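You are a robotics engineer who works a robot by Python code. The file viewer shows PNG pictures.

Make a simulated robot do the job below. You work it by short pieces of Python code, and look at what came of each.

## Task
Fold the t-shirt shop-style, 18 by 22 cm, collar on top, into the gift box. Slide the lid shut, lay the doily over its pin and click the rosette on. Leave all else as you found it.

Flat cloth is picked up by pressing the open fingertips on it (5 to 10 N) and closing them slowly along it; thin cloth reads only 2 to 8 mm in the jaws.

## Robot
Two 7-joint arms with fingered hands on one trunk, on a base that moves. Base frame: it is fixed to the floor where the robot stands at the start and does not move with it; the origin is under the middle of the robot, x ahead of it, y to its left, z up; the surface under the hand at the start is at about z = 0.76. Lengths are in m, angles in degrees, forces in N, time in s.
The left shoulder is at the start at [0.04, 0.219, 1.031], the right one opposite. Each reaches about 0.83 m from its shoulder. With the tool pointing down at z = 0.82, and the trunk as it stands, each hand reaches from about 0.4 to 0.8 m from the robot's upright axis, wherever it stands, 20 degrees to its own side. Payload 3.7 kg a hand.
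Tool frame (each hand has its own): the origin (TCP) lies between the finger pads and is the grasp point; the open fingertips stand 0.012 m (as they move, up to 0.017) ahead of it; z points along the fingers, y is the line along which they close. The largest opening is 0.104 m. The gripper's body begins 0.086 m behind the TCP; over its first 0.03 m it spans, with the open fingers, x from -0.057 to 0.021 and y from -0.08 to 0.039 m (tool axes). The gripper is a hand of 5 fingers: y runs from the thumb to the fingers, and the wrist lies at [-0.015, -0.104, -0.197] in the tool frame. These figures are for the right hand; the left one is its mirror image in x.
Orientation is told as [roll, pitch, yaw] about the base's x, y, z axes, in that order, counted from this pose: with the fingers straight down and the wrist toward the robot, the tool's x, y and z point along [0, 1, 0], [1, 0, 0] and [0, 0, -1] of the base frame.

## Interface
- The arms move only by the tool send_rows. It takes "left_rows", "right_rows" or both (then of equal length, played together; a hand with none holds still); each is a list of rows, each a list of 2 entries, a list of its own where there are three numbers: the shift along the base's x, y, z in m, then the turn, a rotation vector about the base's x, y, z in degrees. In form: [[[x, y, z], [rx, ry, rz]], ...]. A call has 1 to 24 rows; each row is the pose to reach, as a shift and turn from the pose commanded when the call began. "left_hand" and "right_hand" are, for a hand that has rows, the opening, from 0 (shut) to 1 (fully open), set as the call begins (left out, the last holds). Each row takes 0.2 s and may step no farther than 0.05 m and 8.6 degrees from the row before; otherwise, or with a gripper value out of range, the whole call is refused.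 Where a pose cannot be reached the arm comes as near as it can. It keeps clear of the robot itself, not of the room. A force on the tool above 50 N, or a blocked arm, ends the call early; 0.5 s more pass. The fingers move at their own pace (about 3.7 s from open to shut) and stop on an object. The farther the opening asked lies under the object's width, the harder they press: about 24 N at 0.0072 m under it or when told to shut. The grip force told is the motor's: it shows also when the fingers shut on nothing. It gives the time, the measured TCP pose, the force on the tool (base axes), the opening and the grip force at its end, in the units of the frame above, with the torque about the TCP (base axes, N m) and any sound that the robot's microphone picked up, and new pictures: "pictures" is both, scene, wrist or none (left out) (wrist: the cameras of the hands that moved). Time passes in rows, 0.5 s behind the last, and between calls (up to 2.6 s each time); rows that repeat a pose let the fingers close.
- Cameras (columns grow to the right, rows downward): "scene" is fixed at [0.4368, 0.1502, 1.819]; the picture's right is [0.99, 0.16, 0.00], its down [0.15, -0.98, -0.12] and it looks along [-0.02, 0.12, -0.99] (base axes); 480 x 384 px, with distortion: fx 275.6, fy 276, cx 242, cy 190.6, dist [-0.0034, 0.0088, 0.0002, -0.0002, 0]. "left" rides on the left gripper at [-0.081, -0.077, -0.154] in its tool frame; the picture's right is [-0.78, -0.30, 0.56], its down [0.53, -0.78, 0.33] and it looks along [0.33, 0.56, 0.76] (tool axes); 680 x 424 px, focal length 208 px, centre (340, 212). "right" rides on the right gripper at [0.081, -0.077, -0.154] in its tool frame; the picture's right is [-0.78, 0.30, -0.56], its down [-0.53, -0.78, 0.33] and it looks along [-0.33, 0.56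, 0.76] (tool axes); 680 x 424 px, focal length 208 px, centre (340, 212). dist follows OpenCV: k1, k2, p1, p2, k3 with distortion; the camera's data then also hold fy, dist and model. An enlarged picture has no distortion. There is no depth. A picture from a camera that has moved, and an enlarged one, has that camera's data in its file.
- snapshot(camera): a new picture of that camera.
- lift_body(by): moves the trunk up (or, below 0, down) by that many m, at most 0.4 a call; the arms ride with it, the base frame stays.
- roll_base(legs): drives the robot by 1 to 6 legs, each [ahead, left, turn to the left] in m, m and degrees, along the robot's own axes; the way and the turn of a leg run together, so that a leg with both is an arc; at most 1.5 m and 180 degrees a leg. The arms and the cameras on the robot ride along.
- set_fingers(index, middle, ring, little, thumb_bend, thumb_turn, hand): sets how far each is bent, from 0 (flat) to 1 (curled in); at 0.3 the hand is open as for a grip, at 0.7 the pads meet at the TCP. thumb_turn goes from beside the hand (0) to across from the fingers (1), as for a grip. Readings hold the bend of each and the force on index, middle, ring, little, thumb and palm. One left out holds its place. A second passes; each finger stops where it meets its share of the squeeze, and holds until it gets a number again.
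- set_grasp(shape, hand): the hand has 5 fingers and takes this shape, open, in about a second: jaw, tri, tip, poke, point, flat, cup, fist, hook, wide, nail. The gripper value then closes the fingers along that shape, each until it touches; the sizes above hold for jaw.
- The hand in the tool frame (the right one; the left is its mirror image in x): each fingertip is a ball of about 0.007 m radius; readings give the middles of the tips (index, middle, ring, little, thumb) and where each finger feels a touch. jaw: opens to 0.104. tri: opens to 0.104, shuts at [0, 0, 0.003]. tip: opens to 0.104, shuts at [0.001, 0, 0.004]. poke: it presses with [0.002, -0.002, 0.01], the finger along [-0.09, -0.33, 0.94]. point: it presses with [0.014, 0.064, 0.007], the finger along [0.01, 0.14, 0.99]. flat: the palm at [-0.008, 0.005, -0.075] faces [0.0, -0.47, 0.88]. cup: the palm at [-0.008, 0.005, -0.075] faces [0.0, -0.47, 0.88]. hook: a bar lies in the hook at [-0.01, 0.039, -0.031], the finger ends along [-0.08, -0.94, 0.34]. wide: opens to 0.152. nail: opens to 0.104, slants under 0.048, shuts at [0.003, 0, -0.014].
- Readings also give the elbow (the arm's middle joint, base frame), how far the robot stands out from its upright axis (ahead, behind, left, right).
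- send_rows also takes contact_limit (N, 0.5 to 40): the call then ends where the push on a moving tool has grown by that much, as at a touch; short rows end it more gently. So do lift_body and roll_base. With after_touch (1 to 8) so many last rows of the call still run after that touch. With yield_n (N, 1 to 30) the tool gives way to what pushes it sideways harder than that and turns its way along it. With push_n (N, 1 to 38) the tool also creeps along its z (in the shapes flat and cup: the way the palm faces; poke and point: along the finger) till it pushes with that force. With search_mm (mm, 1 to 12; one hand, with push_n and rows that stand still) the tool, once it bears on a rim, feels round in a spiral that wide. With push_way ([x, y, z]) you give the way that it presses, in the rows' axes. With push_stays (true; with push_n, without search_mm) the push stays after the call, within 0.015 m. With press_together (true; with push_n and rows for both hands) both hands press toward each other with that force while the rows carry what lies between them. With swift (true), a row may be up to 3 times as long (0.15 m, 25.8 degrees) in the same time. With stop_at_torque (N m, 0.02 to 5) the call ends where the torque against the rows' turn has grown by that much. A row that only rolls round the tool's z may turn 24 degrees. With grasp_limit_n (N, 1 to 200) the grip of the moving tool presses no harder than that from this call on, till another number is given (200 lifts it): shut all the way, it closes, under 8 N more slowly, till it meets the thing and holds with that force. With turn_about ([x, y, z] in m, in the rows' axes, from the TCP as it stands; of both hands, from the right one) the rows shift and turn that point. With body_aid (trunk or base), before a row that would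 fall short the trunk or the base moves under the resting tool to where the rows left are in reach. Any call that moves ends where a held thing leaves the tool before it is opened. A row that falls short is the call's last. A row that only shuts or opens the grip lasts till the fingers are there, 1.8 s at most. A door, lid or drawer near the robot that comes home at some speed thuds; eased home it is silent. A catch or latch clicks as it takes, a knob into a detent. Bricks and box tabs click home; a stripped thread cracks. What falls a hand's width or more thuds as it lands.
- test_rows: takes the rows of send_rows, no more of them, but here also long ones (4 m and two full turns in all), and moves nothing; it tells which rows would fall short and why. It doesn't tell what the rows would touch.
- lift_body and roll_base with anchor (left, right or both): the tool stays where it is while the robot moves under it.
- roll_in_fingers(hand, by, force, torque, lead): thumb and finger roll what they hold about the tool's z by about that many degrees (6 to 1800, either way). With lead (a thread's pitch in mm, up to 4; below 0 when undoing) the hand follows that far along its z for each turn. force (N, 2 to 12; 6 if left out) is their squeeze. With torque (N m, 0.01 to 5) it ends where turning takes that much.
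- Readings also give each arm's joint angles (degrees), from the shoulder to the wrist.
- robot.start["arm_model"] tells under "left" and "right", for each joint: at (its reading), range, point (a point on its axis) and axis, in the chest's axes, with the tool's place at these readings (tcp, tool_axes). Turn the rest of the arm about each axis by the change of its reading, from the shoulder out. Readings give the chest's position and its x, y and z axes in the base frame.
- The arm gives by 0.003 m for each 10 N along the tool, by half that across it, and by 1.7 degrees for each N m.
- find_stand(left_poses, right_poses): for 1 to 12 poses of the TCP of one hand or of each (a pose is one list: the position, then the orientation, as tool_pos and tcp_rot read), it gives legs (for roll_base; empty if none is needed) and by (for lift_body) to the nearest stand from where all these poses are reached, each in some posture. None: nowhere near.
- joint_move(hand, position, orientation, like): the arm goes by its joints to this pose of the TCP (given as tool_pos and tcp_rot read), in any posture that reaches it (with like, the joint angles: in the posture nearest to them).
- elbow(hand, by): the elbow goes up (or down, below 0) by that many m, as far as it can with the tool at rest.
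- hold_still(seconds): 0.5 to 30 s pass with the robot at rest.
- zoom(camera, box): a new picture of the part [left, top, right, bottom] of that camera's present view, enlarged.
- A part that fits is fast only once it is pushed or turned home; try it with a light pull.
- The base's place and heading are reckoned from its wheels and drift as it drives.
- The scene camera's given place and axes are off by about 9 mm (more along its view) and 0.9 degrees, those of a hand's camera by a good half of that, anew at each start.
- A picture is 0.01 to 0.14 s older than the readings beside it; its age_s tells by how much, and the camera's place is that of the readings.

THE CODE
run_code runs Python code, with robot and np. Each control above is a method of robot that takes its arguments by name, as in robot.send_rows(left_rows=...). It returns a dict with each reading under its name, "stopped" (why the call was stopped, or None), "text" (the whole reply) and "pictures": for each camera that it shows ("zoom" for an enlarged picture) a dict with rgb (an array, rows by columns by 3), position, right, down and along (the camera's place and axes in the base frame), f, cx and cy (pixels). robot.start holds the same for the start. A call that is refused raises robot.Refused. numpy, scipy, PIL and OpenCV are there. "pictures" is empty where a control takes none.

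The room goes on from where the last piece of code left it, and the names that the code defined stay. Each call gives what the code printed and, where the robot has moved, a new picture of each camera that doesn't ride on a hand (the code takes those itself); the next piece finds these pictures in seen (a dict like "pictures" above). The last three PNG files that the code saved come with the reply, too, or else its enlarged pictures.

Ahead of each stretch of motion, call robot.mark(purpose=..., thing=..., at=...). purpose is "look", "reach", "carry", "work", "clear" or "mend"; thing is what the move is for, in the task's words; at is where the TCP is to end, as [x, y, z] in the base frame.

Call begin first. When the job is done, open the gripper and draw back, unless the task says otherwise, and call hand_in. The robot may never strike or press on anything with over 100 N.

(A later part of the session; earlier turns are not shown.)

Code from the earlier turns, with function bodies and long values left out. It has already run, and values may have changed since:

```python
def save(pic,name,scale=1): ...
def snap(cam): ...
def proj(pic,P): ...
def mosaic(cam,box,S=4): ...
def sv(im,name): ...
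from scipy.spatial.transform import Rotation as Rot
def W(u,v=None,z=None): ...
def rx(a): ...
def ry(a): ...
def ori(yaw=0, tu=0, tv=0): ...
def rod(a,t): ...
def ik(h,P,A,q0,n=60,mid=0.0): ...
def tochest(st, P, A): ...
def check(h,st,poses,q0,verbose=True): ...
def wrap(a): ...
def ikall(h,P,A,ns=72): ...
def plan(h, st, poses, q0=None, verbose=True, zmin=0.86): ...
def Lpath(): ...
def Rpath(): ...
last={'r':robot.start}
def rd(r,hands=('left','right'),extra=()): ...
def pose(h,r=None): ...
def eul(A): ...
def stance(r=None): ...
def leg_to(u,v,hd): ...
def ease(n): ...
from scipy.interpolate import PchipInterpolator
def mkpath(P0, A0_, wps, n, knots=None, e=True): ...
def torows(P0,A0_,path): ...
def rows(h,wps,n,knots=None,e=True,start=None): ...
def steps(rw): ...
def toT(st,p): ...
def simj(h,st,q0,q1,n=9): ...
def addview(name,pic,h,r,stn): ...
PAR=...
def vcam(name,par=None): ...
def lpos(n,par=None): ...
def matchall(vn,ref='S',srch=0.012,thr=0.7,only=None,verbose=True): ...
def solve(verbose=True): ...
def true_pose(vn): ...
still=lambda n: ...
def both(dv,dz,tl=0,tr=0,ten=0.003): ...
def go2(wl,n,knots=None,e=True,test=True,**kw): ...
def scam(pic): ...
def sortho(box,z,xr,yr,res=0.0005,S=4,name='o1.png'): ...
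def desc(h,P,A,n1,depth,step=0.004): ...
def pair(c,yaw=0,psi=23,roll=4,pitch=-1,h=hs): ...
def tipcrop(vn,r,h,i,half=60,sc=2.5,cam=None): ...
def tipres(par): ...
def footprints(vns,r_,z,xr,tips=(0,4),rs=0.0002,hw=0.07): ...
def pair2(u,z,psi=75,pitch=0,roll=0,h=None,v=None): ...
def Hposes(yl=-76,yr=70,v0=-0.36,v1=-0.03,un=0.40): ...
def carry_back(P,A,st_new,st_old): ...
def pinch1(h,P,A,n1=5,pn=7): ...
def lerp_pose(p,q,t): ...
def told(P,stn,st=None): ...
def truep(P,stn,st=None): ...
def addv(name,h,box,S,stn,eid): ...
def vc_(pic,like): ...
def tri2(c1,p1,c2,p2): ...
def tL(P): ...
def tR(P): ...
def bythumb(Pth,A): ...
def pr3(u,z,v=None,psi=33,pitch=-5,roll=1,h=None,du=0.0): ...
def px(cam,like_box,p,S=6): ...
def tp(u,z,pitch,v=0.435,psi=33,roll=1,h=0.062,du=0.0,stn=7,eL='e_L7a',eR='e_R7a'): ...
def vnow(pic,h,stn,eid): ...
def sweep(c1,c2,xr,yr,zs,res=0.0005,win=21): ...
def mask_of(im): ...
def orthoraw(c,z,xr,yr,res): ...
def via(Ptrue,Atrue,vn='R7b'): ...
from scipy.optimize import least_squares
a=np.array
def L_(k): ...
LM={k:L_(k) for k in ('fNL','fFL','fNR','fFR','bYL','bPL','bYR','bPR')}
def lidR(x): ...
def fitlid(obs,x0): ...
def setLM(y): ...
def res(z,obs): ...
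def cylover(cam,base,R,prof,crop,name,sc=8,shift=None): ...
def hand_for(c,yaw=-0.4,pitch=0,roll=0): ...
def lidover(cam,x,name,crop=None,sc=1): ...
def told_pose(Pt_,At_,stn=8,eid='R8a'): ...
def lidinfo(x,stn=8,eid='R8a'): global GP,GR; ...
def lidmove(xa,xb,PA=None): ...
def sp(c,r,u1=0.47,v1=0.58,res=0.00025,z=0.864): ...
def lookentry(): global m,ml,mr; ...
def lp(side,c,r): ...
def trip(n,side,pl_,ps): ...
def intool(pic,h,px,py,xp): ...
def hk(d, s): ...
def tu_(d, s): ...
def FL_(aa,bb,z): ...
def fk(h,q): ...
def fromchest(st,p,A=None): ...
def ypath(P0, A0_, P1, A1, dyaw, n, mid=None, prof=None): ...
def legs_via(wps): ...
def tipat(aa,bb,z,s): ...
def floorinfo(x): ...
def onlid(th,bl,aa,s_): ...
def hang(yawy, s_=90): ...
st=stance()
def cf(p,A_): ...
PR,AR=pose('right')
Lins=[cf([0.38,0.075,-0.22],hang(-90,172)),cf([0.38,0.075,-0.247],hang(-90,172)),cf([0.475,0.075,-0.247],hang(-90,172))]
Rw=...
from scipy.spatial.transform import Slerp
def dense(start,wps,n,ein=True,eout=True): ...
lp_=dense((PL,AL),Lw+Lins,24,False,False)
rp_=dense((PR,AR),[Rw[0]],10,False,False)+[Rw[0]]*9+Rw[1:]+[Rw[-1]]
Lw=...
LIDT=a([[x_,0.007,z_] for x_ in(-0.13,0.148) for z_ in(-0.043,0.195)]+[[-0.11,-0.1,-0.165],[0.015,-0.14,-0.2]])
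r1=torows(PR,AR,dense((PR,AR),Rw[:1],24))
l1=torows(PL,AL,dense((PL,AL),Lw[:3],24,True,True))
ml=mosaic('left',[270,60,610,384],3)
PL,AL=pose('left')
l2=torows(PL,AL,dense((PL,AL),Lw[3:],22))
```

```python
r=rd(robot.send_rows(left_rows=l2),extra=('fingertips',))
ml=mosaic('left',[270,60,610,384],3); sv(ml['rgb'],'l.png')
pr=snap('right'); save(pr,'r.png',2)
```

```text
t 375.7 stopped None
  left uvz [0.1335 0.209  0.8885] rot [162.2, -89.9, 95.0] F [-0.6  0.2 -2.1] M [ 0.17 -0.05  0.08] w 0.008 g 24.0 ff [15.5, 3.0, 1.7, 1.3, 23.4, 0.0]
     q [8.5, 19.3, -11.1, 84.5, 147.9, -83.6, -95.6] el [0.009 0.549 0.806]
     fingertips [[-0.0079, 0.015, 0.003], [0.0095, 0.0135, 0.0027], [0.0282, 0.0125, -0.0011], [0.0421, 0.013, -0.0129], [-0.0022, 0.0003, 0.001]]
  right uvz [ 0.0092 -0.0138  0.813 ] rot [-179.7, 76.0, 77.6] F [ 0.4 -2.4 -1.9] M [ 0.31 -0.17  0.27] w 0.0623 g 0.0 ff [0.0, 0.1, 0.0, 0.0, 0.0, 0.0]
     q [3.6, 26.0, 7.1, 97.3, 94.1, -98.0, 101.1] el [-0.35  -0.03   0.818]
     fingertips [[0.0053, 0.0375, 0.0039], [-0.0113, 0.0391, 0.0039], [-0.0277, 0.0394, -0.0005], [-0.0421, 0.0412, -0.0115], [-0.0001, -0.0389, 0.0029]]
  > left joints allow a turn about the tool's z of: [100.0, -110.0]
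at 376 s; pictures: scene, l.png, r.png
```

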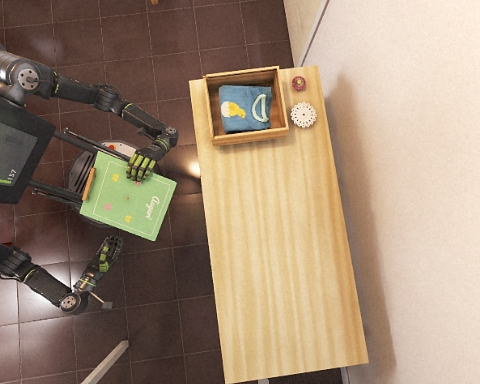

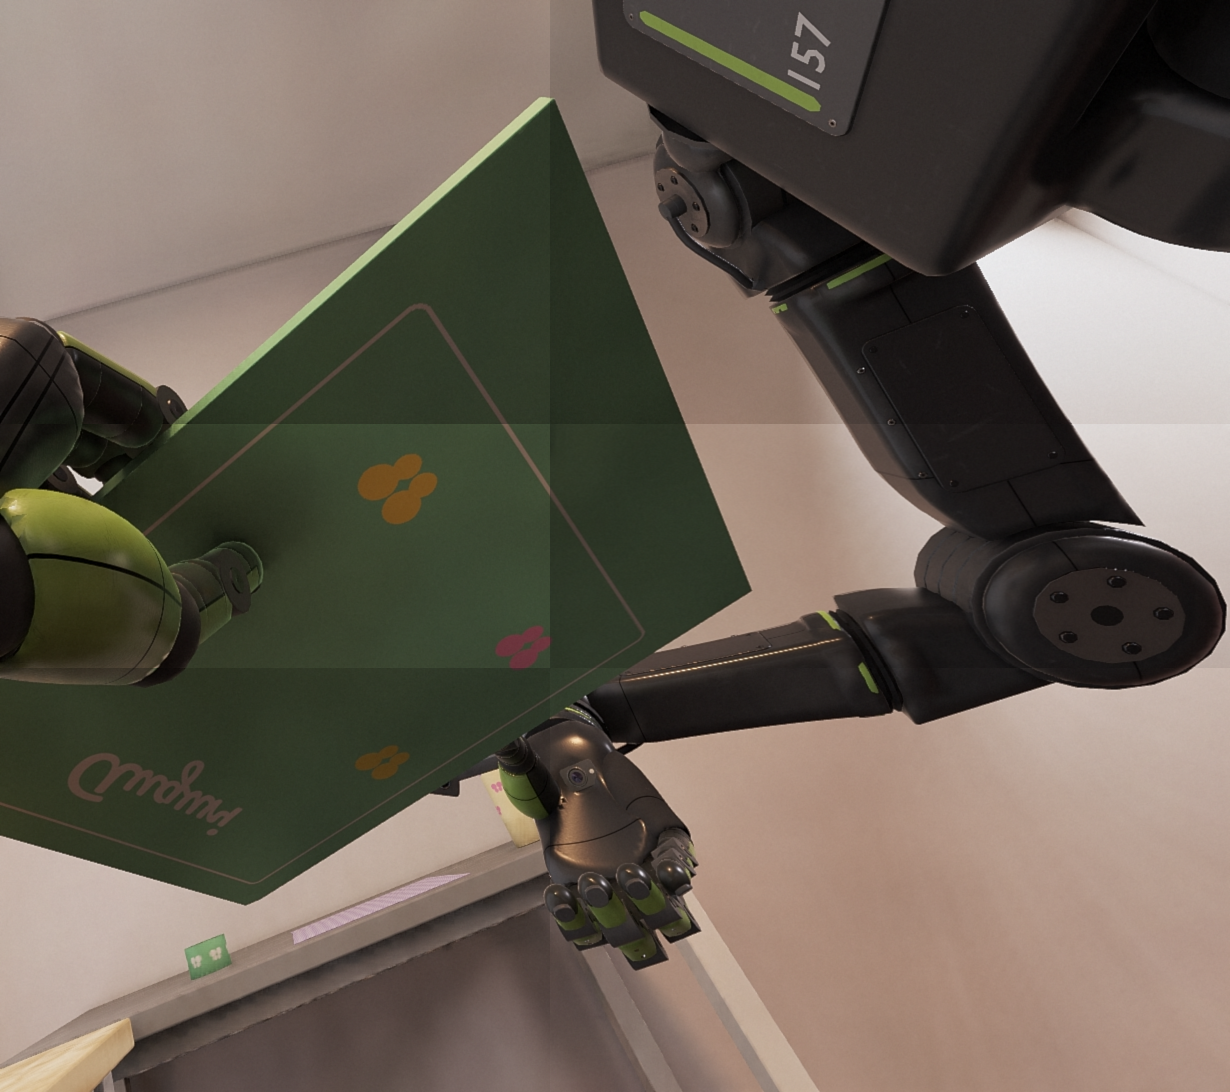

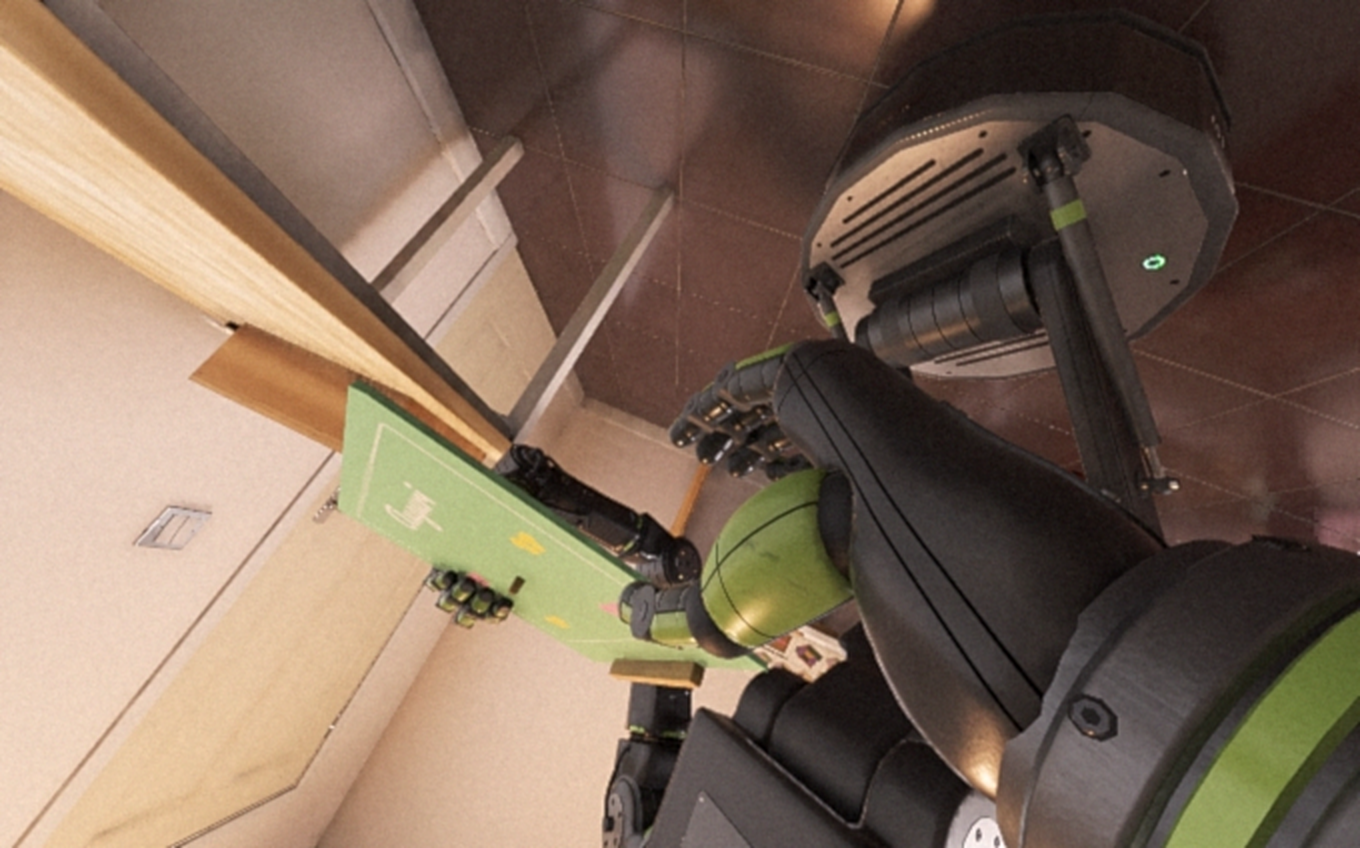

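```python
def fitlid2(obs,x0):
    def res(x):
        R=lidR(x); o=[]
        for cam,ob,w,dz in obs:
            for k,p in ob.items(): o+=list(w*(proj(cam,x[:3]+R@(LM[k]+[0,0,dz]))-p))
        return a(o)
    s=least_squares(res,x0,x_scale=[.01]*3+[1]*3); return s.x,s.fun
PAR['e_0']=np.zeros(6)
cl=vnow(ml,'left',10,'0')
oL=dict(NL=(553,99),NR=(751,590),FR=(245,905),fNL=(422,306),fNR=(643,634),fFR=(253,884),bYL=(403,485),bPR=(525,646),bYR=(384,761))
x6,f=fitlid2([(cl,oL,1,-0.005)],[0.1,0.14,0.87,12,0,-30]); print(np.round(x6,4),np.round(f,1))
def tipsin(x,h):
    R=lidR(x); P,A=pose(h); print(h,'TCP in lid',np.round(R.T@(P-x[:3]),4),[np.round(R.T@(P+A@a(t)-x[:3]),4).tolist() for t in last['r'][h+'_fingertips']]); print('  axes',np.round((R.T@A).T,3).tolist())
tipsin(x6,'left'); tipsin(x6,'right')
mr=mosaic('right',[160,180,400,345],4); sv(mr['rgb'],'r.png')
```

```text
[  0.1029   0.1424   0.8722  18.9128   8.441  -27.7295] [ 3.2  2.6  0.2 -0.8  1.7  0.9 -0.4 -4.1  0.5  1.   3.8 -0.6 -4.6  0.8 -1.8 -0.6 -2.6  1.2]
left TCP in lid [-0.0062  0.0743 -0.009 ] [[-0.0163, 0.0762, 0.0048], [0.0011, 0.0762, 0.0059], [0.0199, 0.0798, 0.0066], [0.034, 0.0913, 0.0054], [-0.0085, 0.0734, -0.0087]]
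  axes [[0.988, 0.014, 0.151], [-0.147, 0.322, 0.935], [-0.035, -0.947, 0.321]]
right TCP in lid [-0.0015 -0.1915  0.0021] [[0.0094, -0.1906, -0.0344], [-0.0068, -0.191, -0.0384], [-0.023, -0.1956, -0.0408], [-0.0369, -0.207, -0.0438], [-0.0074, -0.1854, 0.0402]]
  axes [[0.989, 0.016, 0.148], [0.149, -0.082, -0.985], [-0.003, 0.997, -0.083]]
at 376 s; pictures: r.png
```

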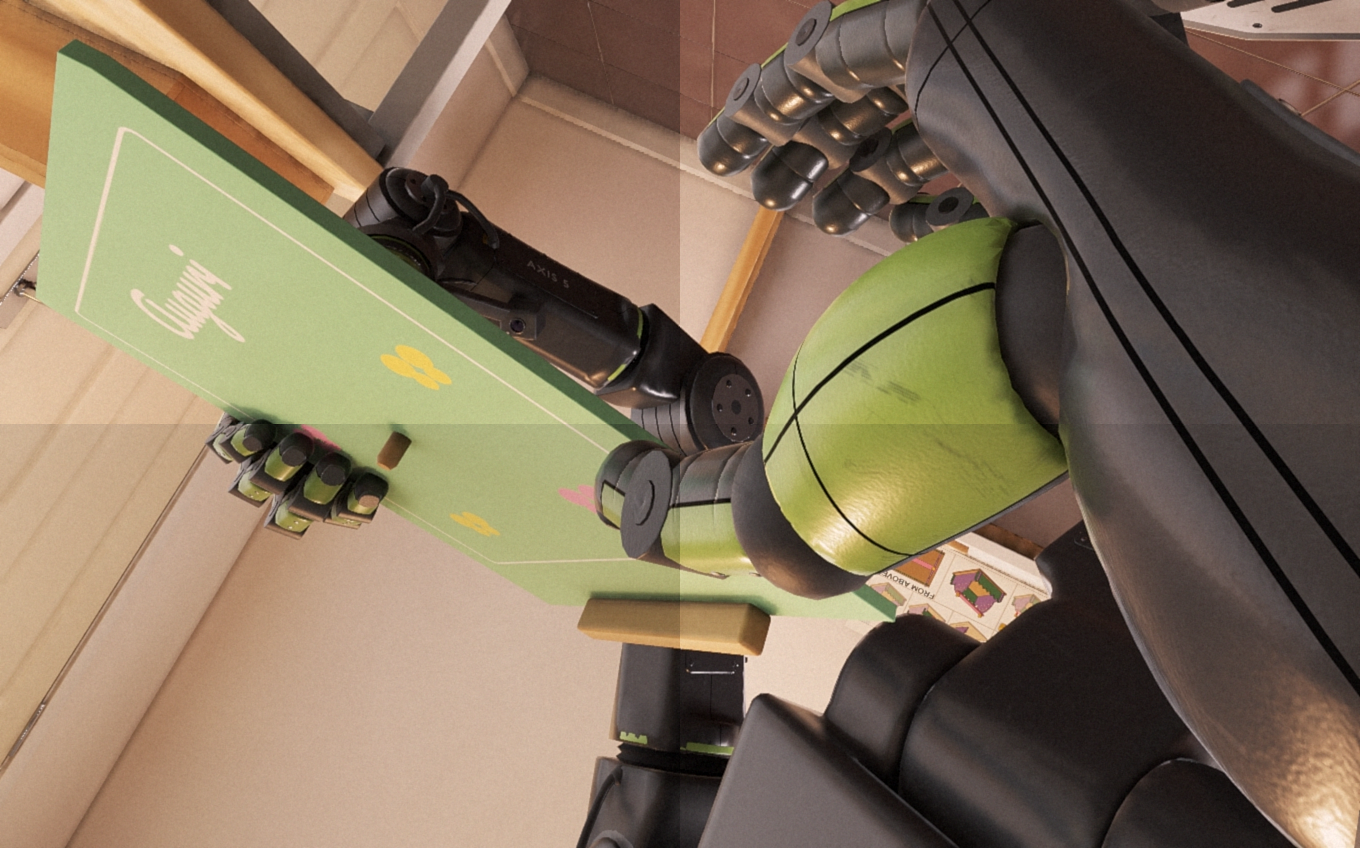

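```python
cr=vnow(mr,'right',10,'0')
oR=dict(FR=(58,53),FL=(36,296),NR=(895,620),fFR=(122,129),fFL=(77,313),fNL=(492,562),bYR=(416,367),bYL=(475,524),pin=(399,440))
x7,f=fitlid2([(cr,oR,1,0)],x6); print(np.round(x7,4),np.round(f,1)); tipsin(x7,'right')
R=lidR(x7); PR,AR=pose('right')
Pg=x7[:3]+R@a([-0.006,-0.077,-0.0025])
zt=R[:,1]; Ag=Rot.align_vectors([zt],[AR[:,2]])[0].as_matrix()@AR
rr=rows('right',[(Pg-0.06*zt,Ag),(Pg,Ag)],10); print(steps(rr)); t=robot.test_rows(right_rows=rr)['text']; print(t)
if 'every row is in reach' in t and np.linalg.norm(x7[:3]-x6[:3])<0.015:
    robot.mark(purpose='mend',thing='lid',at=W(Pg).round(3).tolist())
    r=rd(robot.send_rows(right_rows=rr,right_hand=0.33))
    if r['stopped'] is None and max(r['right_finger forces'])<0.6:
        r=rd(robot.send_rows(right_rows=[[[0,0,0],[0,0,0]]]*2,right_hand=0.0),extra=('fingertips',))
    pr=snap('right'); save(pr,'r.png',2)
```

```text
[  0.1001   0.1355   0.8804  18.6095   6.68   -29.1028] [-1.6  0.4 -1.8  1.2 -0.5  1.7  3.5 -0.7 -0.3  0.8  1.9 -0.2 -3.7  0.2 -1.  -0.5  3.6 -2.9]
right TCP in lid [ 0.0011 -0.1871 -0.0085] [[0.0105, -0.186, -0.0454], [-0.0058, -0.1866, -0.0488], [-0.022, -0.1915, -0.0506], [-0.0359, -0.203, -0.0531], [-0.0035, -0.1812, 0.0298]]
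  axes [[0.993, 0.028, 0.112], [0.114, -0.078, -0.99], [-0.019, 0.997, -0.081]]
(np.float64(0.014), np.float64(1.3))
every row is in reach
right fingertips at the last pose, as now bent (base frame): [[0.041, 0.104, 0.82], [0.025, 0.109, 0.819], [0.007, 0.109, 0.818], [-0.009, 0.102, 0.812], [0.03, 0.081, 0.892]]
t 378.3 stopped None
  left uvz [0.1336 0.2092 0.8885] rot [172.7, -89.9, 84.5] F [-0.7  0.1 -2. ] M [ 0.18 -0.06  0.08] w 0.0076 g 24.1 ff [15.0, 3.8, 1.8, 0.7, 23.4, 0.1]
     q [8.5, 19.3, -11.1, 84.6, 147.9, -83.5, -95.5] el [0.009 0.549 0.805]
  right uvz [0.0574 0.077  0.8547] rot [-177.6, 71.6, 77.8] F [ 0.4 -2.5 -1.8] M [ 0.27 -0.17  0.28] w 0.0352 g 0.0 ff [0.1, 0.0, 0.0, 0.0, 0.1, 0.0]
     q [3.8, 16.5, -0.1, 109.8, 87.8, -90.4, 114.6] el [-0.322  0.014  0.797]
  > right joints allow a turn about the tool's z of: [110.0, -100.0]
t 380.9 stopped None
  left uvz [0.1337 0.2092 0.8885] rot [-141.2, -89.7, 38.5] F [-0.7 -0.2 -1.8] M [0.19 0.07 0.11] w 0.008 g 24.1 ff [17.2, 2.8, 0.5, 0.0, 22.5, 0.0]
     q [8.4, 19.3, -11.0, 84.7, 147.9, -83.3, -95.4] el [0.009 0.549 0.805]
     fingertips [[-0.0059, 0.0148, 0.0033], [0.0107, 0.013, 0.0033], [0.0283, 0.0108, 0.0003], [0.0423, 0.0132, -0.0126], [-0.0014, -0.0006, 0.0013]]
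  right uvz [0.0571 0.0769 0.8547] rot [-178.1, 71.7, 77.3] F [ 0.3 -2.5 -2. ] M [ 0.22 -0.28  0.27] w 0.0 g 23.5 ff [11.1, 8.4, 3.0, 0.0, 21.8, 0.0]
     q [3.7, 16.5, -0.1, 109.9, 87.8, -90.4, 114.5] el [-0.323  0.014  0.797]
     fingertips [[0.0019, 0.0065, 0.0027], [-0.0121, 0.0047, 0.0037], [-0.0273, 0.0034, -0.0002], [-0.0428, 0.0034, -0.0119], [-0.0001, -0.0072, 0.003]]
  > right joints allow a turn about the tool's z of: [110.0, -100.0]
at 381 s; pictures: scene, r.png
```

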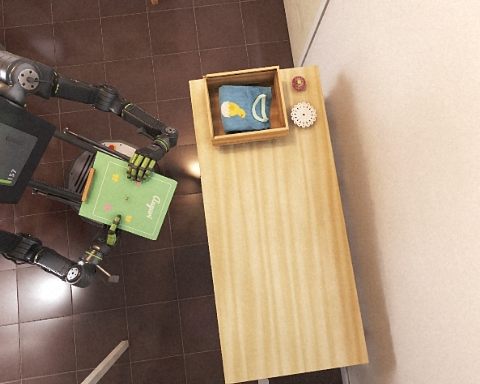

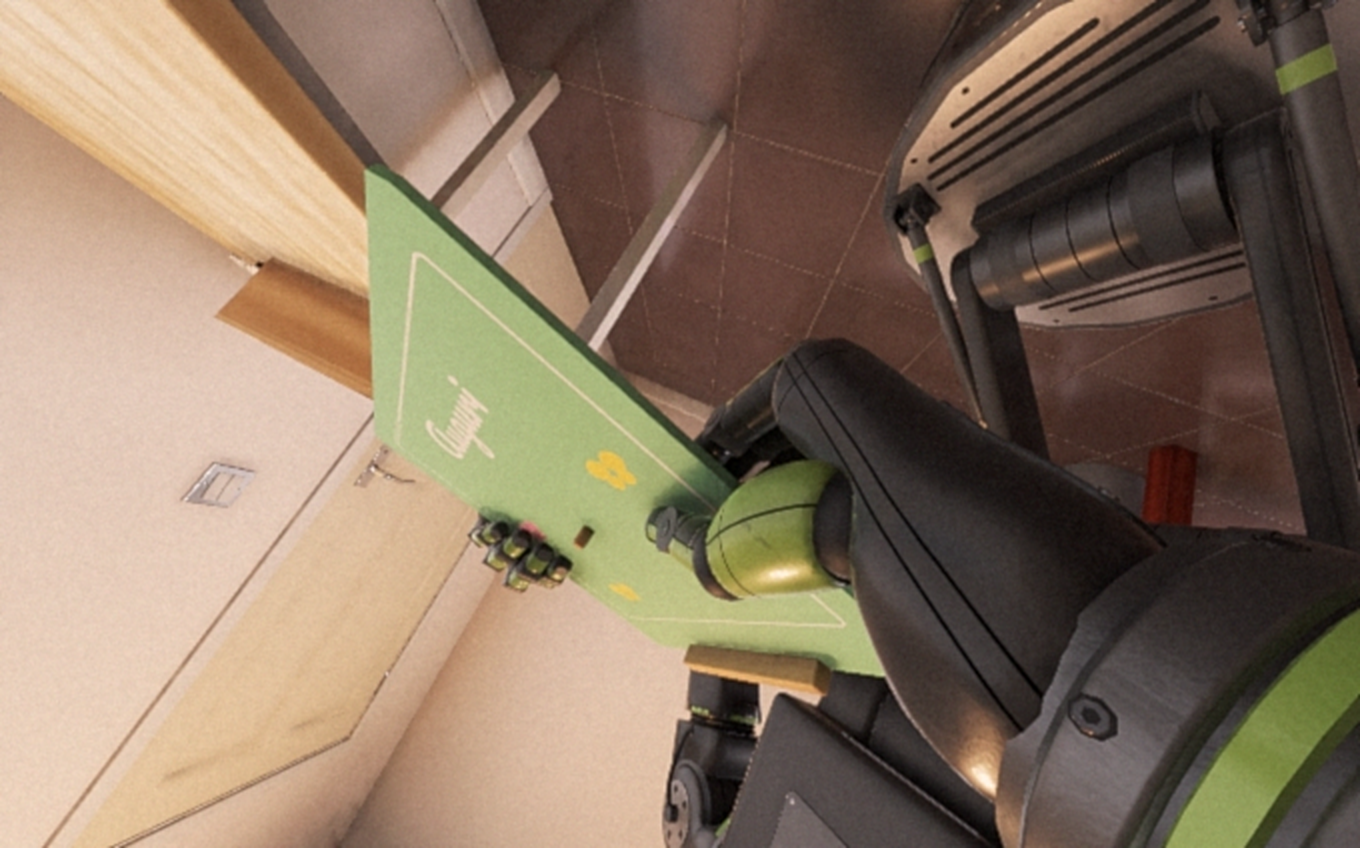

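```python
mr=mosaic('right',[170,70,450,350],4); sv(mr['rgb'],'r.png'); print(mr['rgb'].shape)
```

```text
(1272, 1360, 3)
at 381 s; pictures: r.png
```

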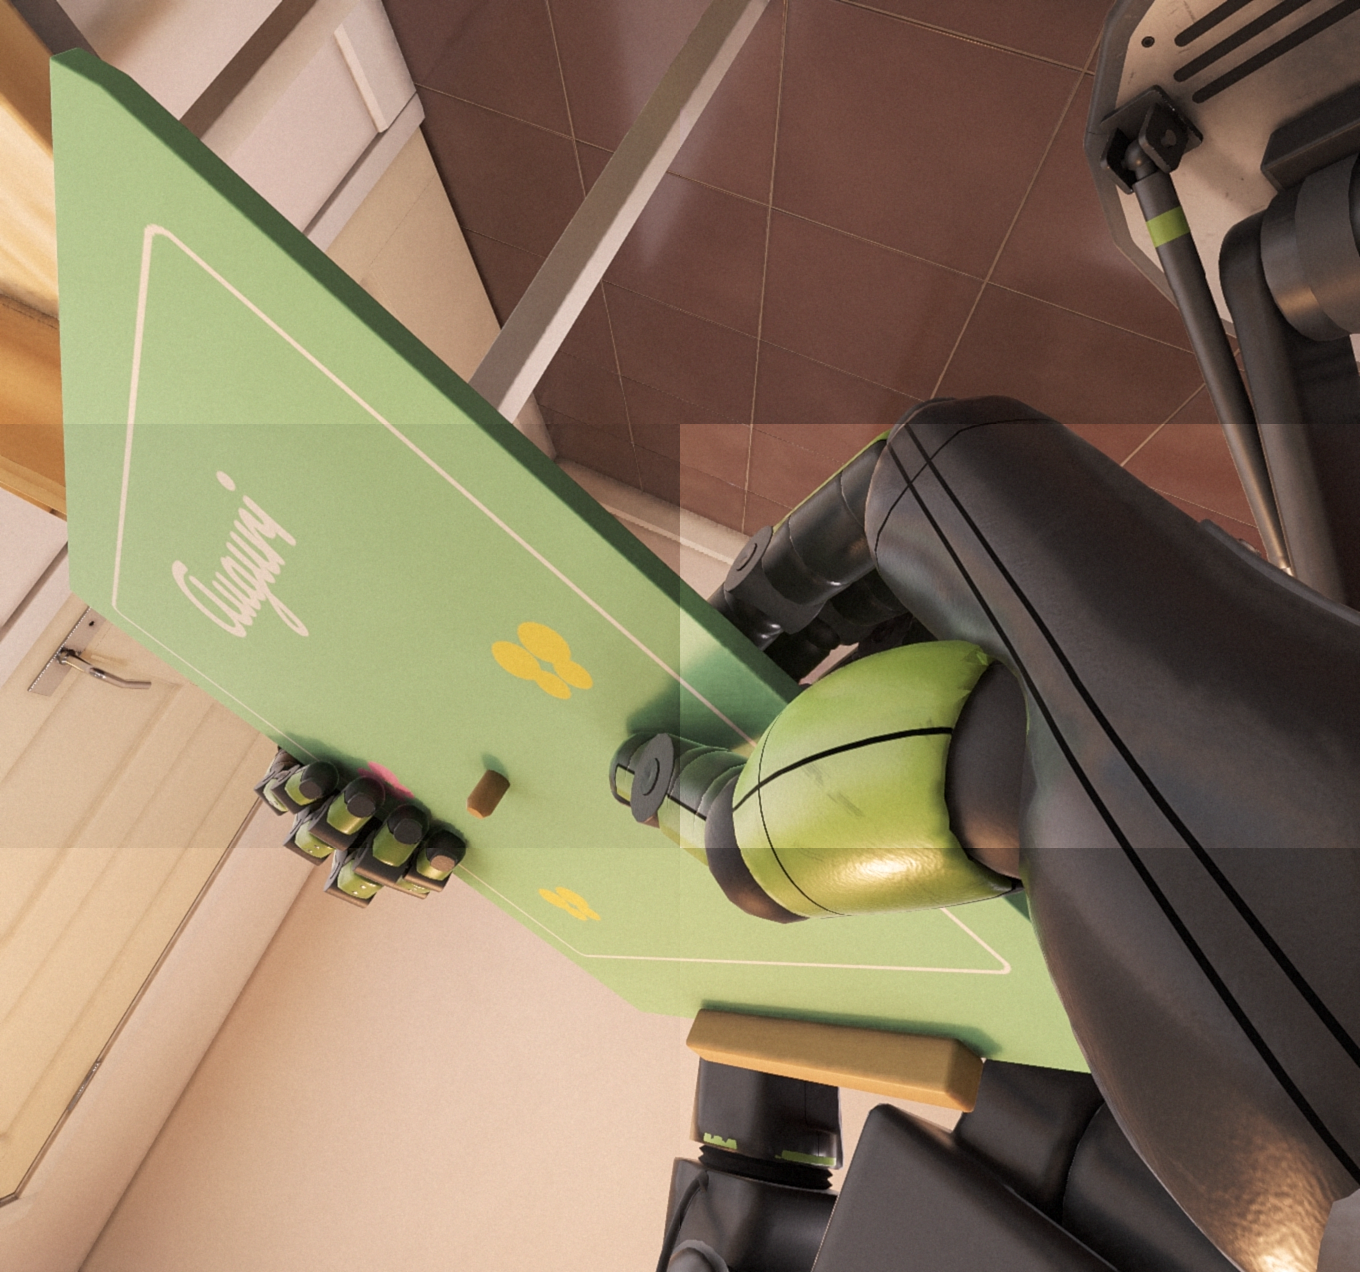

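```python
cr=vnow(mr,'right',10,'0')
oR=dict(FR=(50,62),FL=(71,590),NL=(640,1011),fFR=(153,230),fFL=(115,609),fNL=(585,955),fNR=(1007,969),bYR=(545,667),bYL=(572,905),pin=(496,780))
x8,f=fitlid2([(cr,oR,1,0)],x7); print(np.round(x8,4),np.round(f,1)); tipsin(x8,'right'); tipsin(x8,'left')
PINCH={'left':a([0,0.007,0.002]),'right':a([0,0,0.003])}
def both(xa,xb,n,dL=None,dR=None,via=None,e=True):
    # rows that carry the lid from pose xa to xb; dL,dR: extra turn of each hand about its pinch (lid axes, degrees)
    out={}; Ra=lidR(xa); s=ease(n) if e else np.arange(1,n+1)/n
    X=a([xa]+(via or [])+[xb],float); kn=np.linspace(0,1,len(X)); Xs=PchipInterpolator(kn,X)(s)
    for h,dd in (('left',dL),('right',dR)):
        P,A=pose(h); g=Ra.T@(P+A@PINCH[h]-xa[:3]); Al=Ra.T@A; pth=[]
        for t,xx in zip(s,Xs):
            Rt=lidR(xx); At=Rt@Rot.from_rotvec(np.radians(a(dd if dd is not None else [0,0,0.]))*t).as_matrix()@Al
            pth.append((xx[:3]+Rt@g-At@PINCH[h],At))
        out[h]=torows(P,A,pth); out[h+'_end']=pth[-1]
    return out
st=stance(); ct=fromchest(st,a([0.386,0,-0.205])); xb=a([*ct,0,0,st[2]]); print(xb)
o=both(x8,xb,10,dL=[22,0,0],dR=[-4,0,0]); print(steps(o['left']),steps(o['right']))
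for h in ('left','right'): print(h,np.round(tochest(st,*o[h+'_end'])[0],3),np.round(tochest(st,*o[h+'_end'])[1].T,2).tolist())
print(robot.test_rows(left_rows=o['left'],right_rows=o['right'])['text'])
```

```text
[  0.1009   0.1353   0.88    18.2869   9.6729 -27.9056] [-0.3  2.9 -1.8 -0.4  1.6 -0.6  2.6 -0.9  0.1  1.5 -3.4 -1.4  6.   2.6 -7.4 -3.7 -3.3 -1.8  3.3 -0.9]
right TCP in lid [-0.0069 -0.0769 -0.0029] [[-0.0039, -0.0742, -0.0089], [-0.018, -0.0731, -0.0095], [-0.0333, -0.0768, -0.0108], [-0.0487, -0.0884, -0.0135], [-0.0082, -0.0739, 0.0042]]
  axes [[0.986, -0.009, 0.169], [0.169, 0.005, -0.986], [0.008, 1.0, 0.006]]
left TCP in lid [-0.0069  0.0789 -0.0182] [[-0.0153, 0.0803, -0.0043], [0.0014, 0.0801, -0.0033], [0.0192, 0.0827, -0.0034], [0.033, 0.096, -0.0028], [-0.0083, 0.0775, -0.0186]]
  axes [[0.986, 0.023, 0.166], [-0.165, 0.313, 0.935], [-0.031, -0.949, 0.313]]
[  0.0973   0.1305   0.8939   0.       0.     -29.6479]
(np.float64(0.002), np.float64(1.3)) (np.float64(0.005), np.float64(3.0))
left [ 0.379  0.082 -0.223] [[0.99, -0.04, 0.16], [-0.16, -0.06, 0.98], [-0.03, -1.0, -0.07]]
right [ 0.379 -0.077 -0.208] [[0.99, 0.0, 0.17], [0.17, -0.06, -0.98], [0.01, 1.0, -0.06]]
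every row is in reach
left fingertips at the last pose, as now bent (base frame): [[0.057, 0.232, 0.889], [0.074, 0.228, 0.89], [0.091, 0.225, 0.891], [0.107, 0.235, 0.896], [0.065, 0.233, 0.875]]
right fingertips at the last pose, as now bent (base frame): [[0.035, 0.082, 0.884], [0.021, 0.086, 0.884], [0.005, 0.085, 0.884], [-0.013, 0.077, 0.882], [0.031, 0.084, 0.898]]
at 381 s; pictures: scene
```

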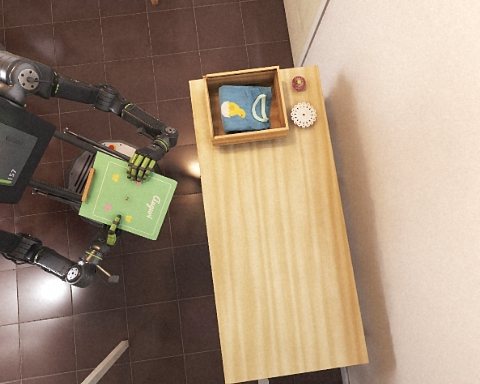

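```python
GT={'left':a([-0.0075,0.0755,-0.0025]),'right':a([-0.007,-0.074,-0.0025])}
def both(xa,xb,n,dL=None,dR=None,via=None,e=True,knots=None):
    out={}; Ra=lidR(xa); s=ease(n) if e else np.arange(1,n+1)/n
    X=a([xa]+(via or [])+[xb],float); kn=np.linspace(0,1,len(X)) if knots is None else knots; Xs=PchipInterpolator(kn,X)(s)
    for h,dd in (('left',dL),('right',dR)):
        P,A=pose(h); g=GT[h]; dl=xa[:3]+Ra@g-(P+A@PINCH[h]); Al=Ra.T@A; pth=[]
        for t,xx in zip(s,Xs):
            Rt=lidR(xx); At=Rt@Rot.from_rotvec(np.radians(a(dd if dd is not None else [0,0,0.]))*t).as_matrix()@Al
            pth.append((xx[:3]+Rt@g-dl-At@PINCH[h],At))
        out[h]=torows(P,A,pth); out[h+'_end']=pth[-1]
    return out
o=both(x8,xb,10,dL=[22,0,0],dR=[-4,0,0]); t=robot.test_rows(left_rows=o['left'],right_rows=o['right'])['text']; print(t[:60])
lg,tr=legs_via([(-0.135,0.432,-0.3)]); print(lg)
if 'every row is in reach' in t:
    robot.mark(purpose='carry',thing='lid',at=W([0.245,0.356,0.89]).round(3).tolist())
    r=rd(robot.send_rows(left_rows=o['left'],right_rows=o['right']))
    m=sortho([60,130,200,260],0.894,(-0.1,0.32),(-0.08,0.36),res=0.0005,S=4)
    mr=mosaic('right',[170,70,450,350],4); sv(mr['rgb'],'r.png')
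```

```text
every row is in reach
left fingertips at the last pose, as n
[[0.07162721928846796, 0.1374128211411717, 29.35]]
t 383.5 stopped None
  left uvz [0.1319 0.2071 0.8775] rot [68.1, -79.9, -172.8] F [-1.3 -0.9 -0.5] M [0.01 0.11 0.09] w 0.0083 g 23.8 ff [14.4, 2.2, 0.5, 0.0, 18.1, 0.0]
     q [12.3, 16.9, -8.7, 80.8, 140.9, -92.0, -98.9] el [0.021 0.528 0.806]
  right uvz [0.0538 0.0675 0.891 ] rot [70.7, 79.4, -31.9] F [ 0.6 -1.3 -2.9] M [ 0.27 -0.19  0.2 ] w 0.0 g 23.8 ff [12.5, 7.7, 3.1, 0.0, 22.0, 0.1]
     q [14.1, 24.8, -5.6, 123.7, 75.7, -96.5, 126.9] el [-0.3   -0.047  0.824]
  > left joints allow a turn about the tool's z of: [90.0, -110.0]
  > right joints allow a turn about the tool's z of: [60.0, -270.0]
at 384 s; pictures: scene, o1.png, r.png
```

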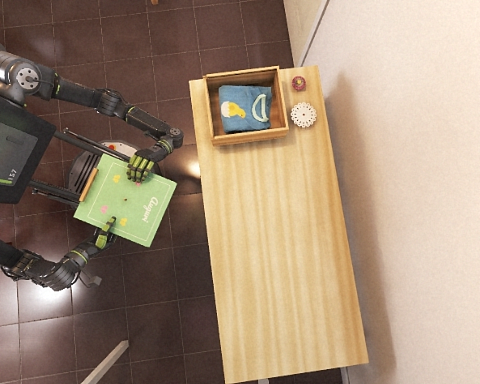

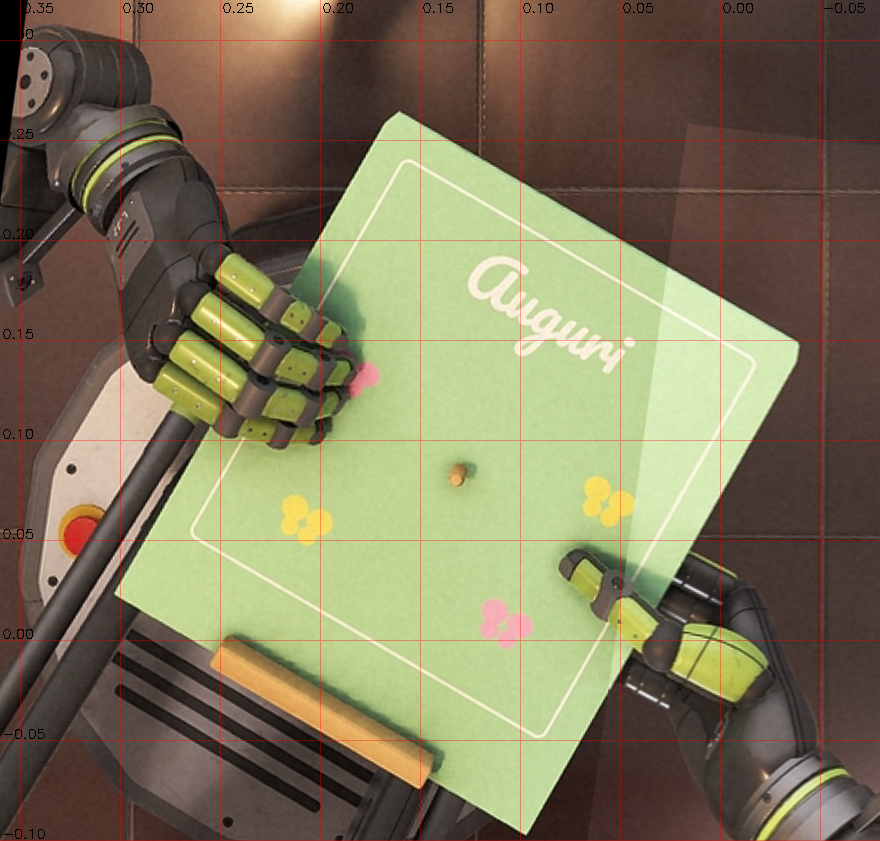

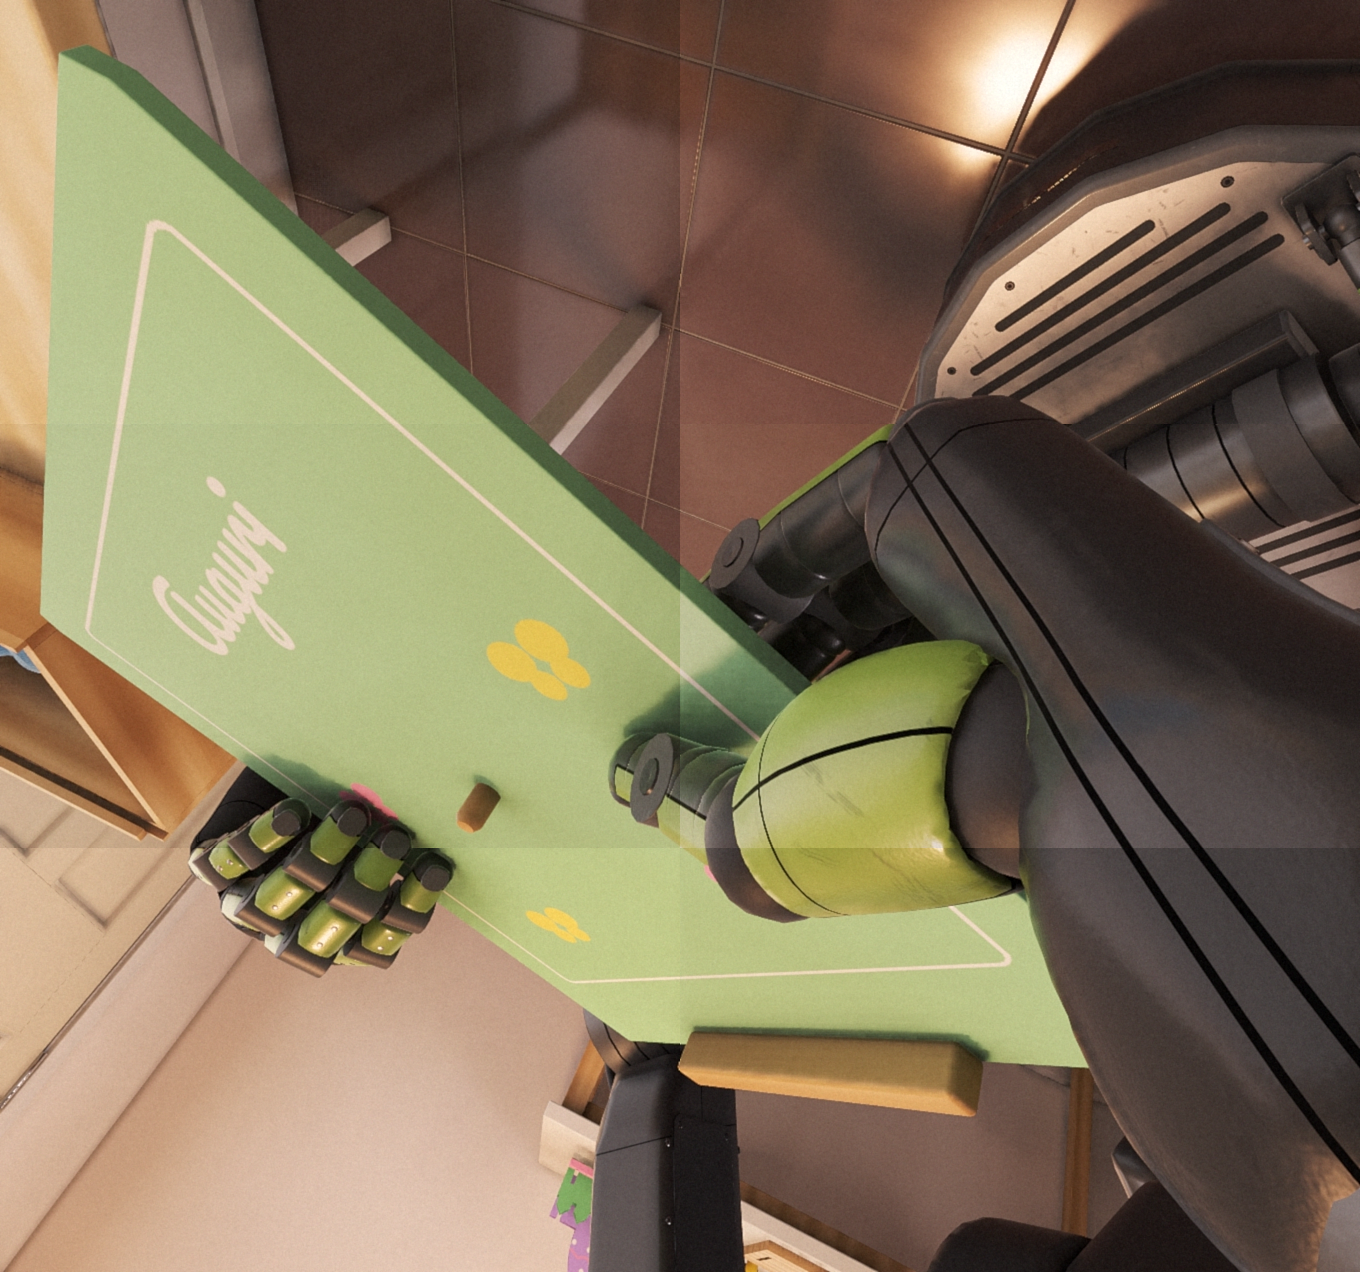

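```python
lg,tr=legs_via([(-0.205,0.425,-5),(-0.124,0.433,-0.3)]); print(lg)
robot.mark(purpose='carry',thing='lid',at=W([0.255,0.356,0.89]).round(3).tolist())
r=rd(robot.roll_base(legs=lg)); print(stance())
m=sortho([130,40,290,168],0.894,(0.08,0.50),(0.24,0.66),res=0.0005,S=4)
mr=mosaic('right',[60,30,400,340],4); sv(mr['rgb'],'r.png')
pl=snap('left'); save(pl,'l.png',1.8)
```

```text
[[0.00047807922007336504, 0.11204026900899156, 24.65], [0.08056608773873307, 0.011739749775807967, 4.699999999999999]]
t 386.5 stopped None
  left uvz [0.2533 0.513  0.8778] rot [68.3, -79.8, -144.1] F [-0.9 -0.8 -0.5] M [-0.03  0.08  0.12] w 0.0069 g 24.0 ff [13.6, 2.8, 1.3, 0.0, 18.4, 0.1]
     q [12.3, 16.9, -8.6, 80.8, 140.9, -92.1, -98.9] el [0.001 0.741 0.806]
  right uvz [0.2526 0.3523 0.8912] rot [69.9, 79.7, -3.8] F [ 1.1 -1.7 -2.9] M [ 0.31 -0.01  0.17] w 0.0 g 23.9 ff [10.3, 11.0, 2.8, 0.1, 22.7, 0.1]
     q [14.3, 24.9, -5.6, 123.6, 75.8, -96.7, 127.3] el [-0.     0.082  0.824]
(np.float64(-0.12568657239977452), np.float64(0.4334725429809785), np.float64(-0.7260053504779606), np.float64(1.0984))
at 386 s; pictures: scene, o1.png, r.png, l.png
```

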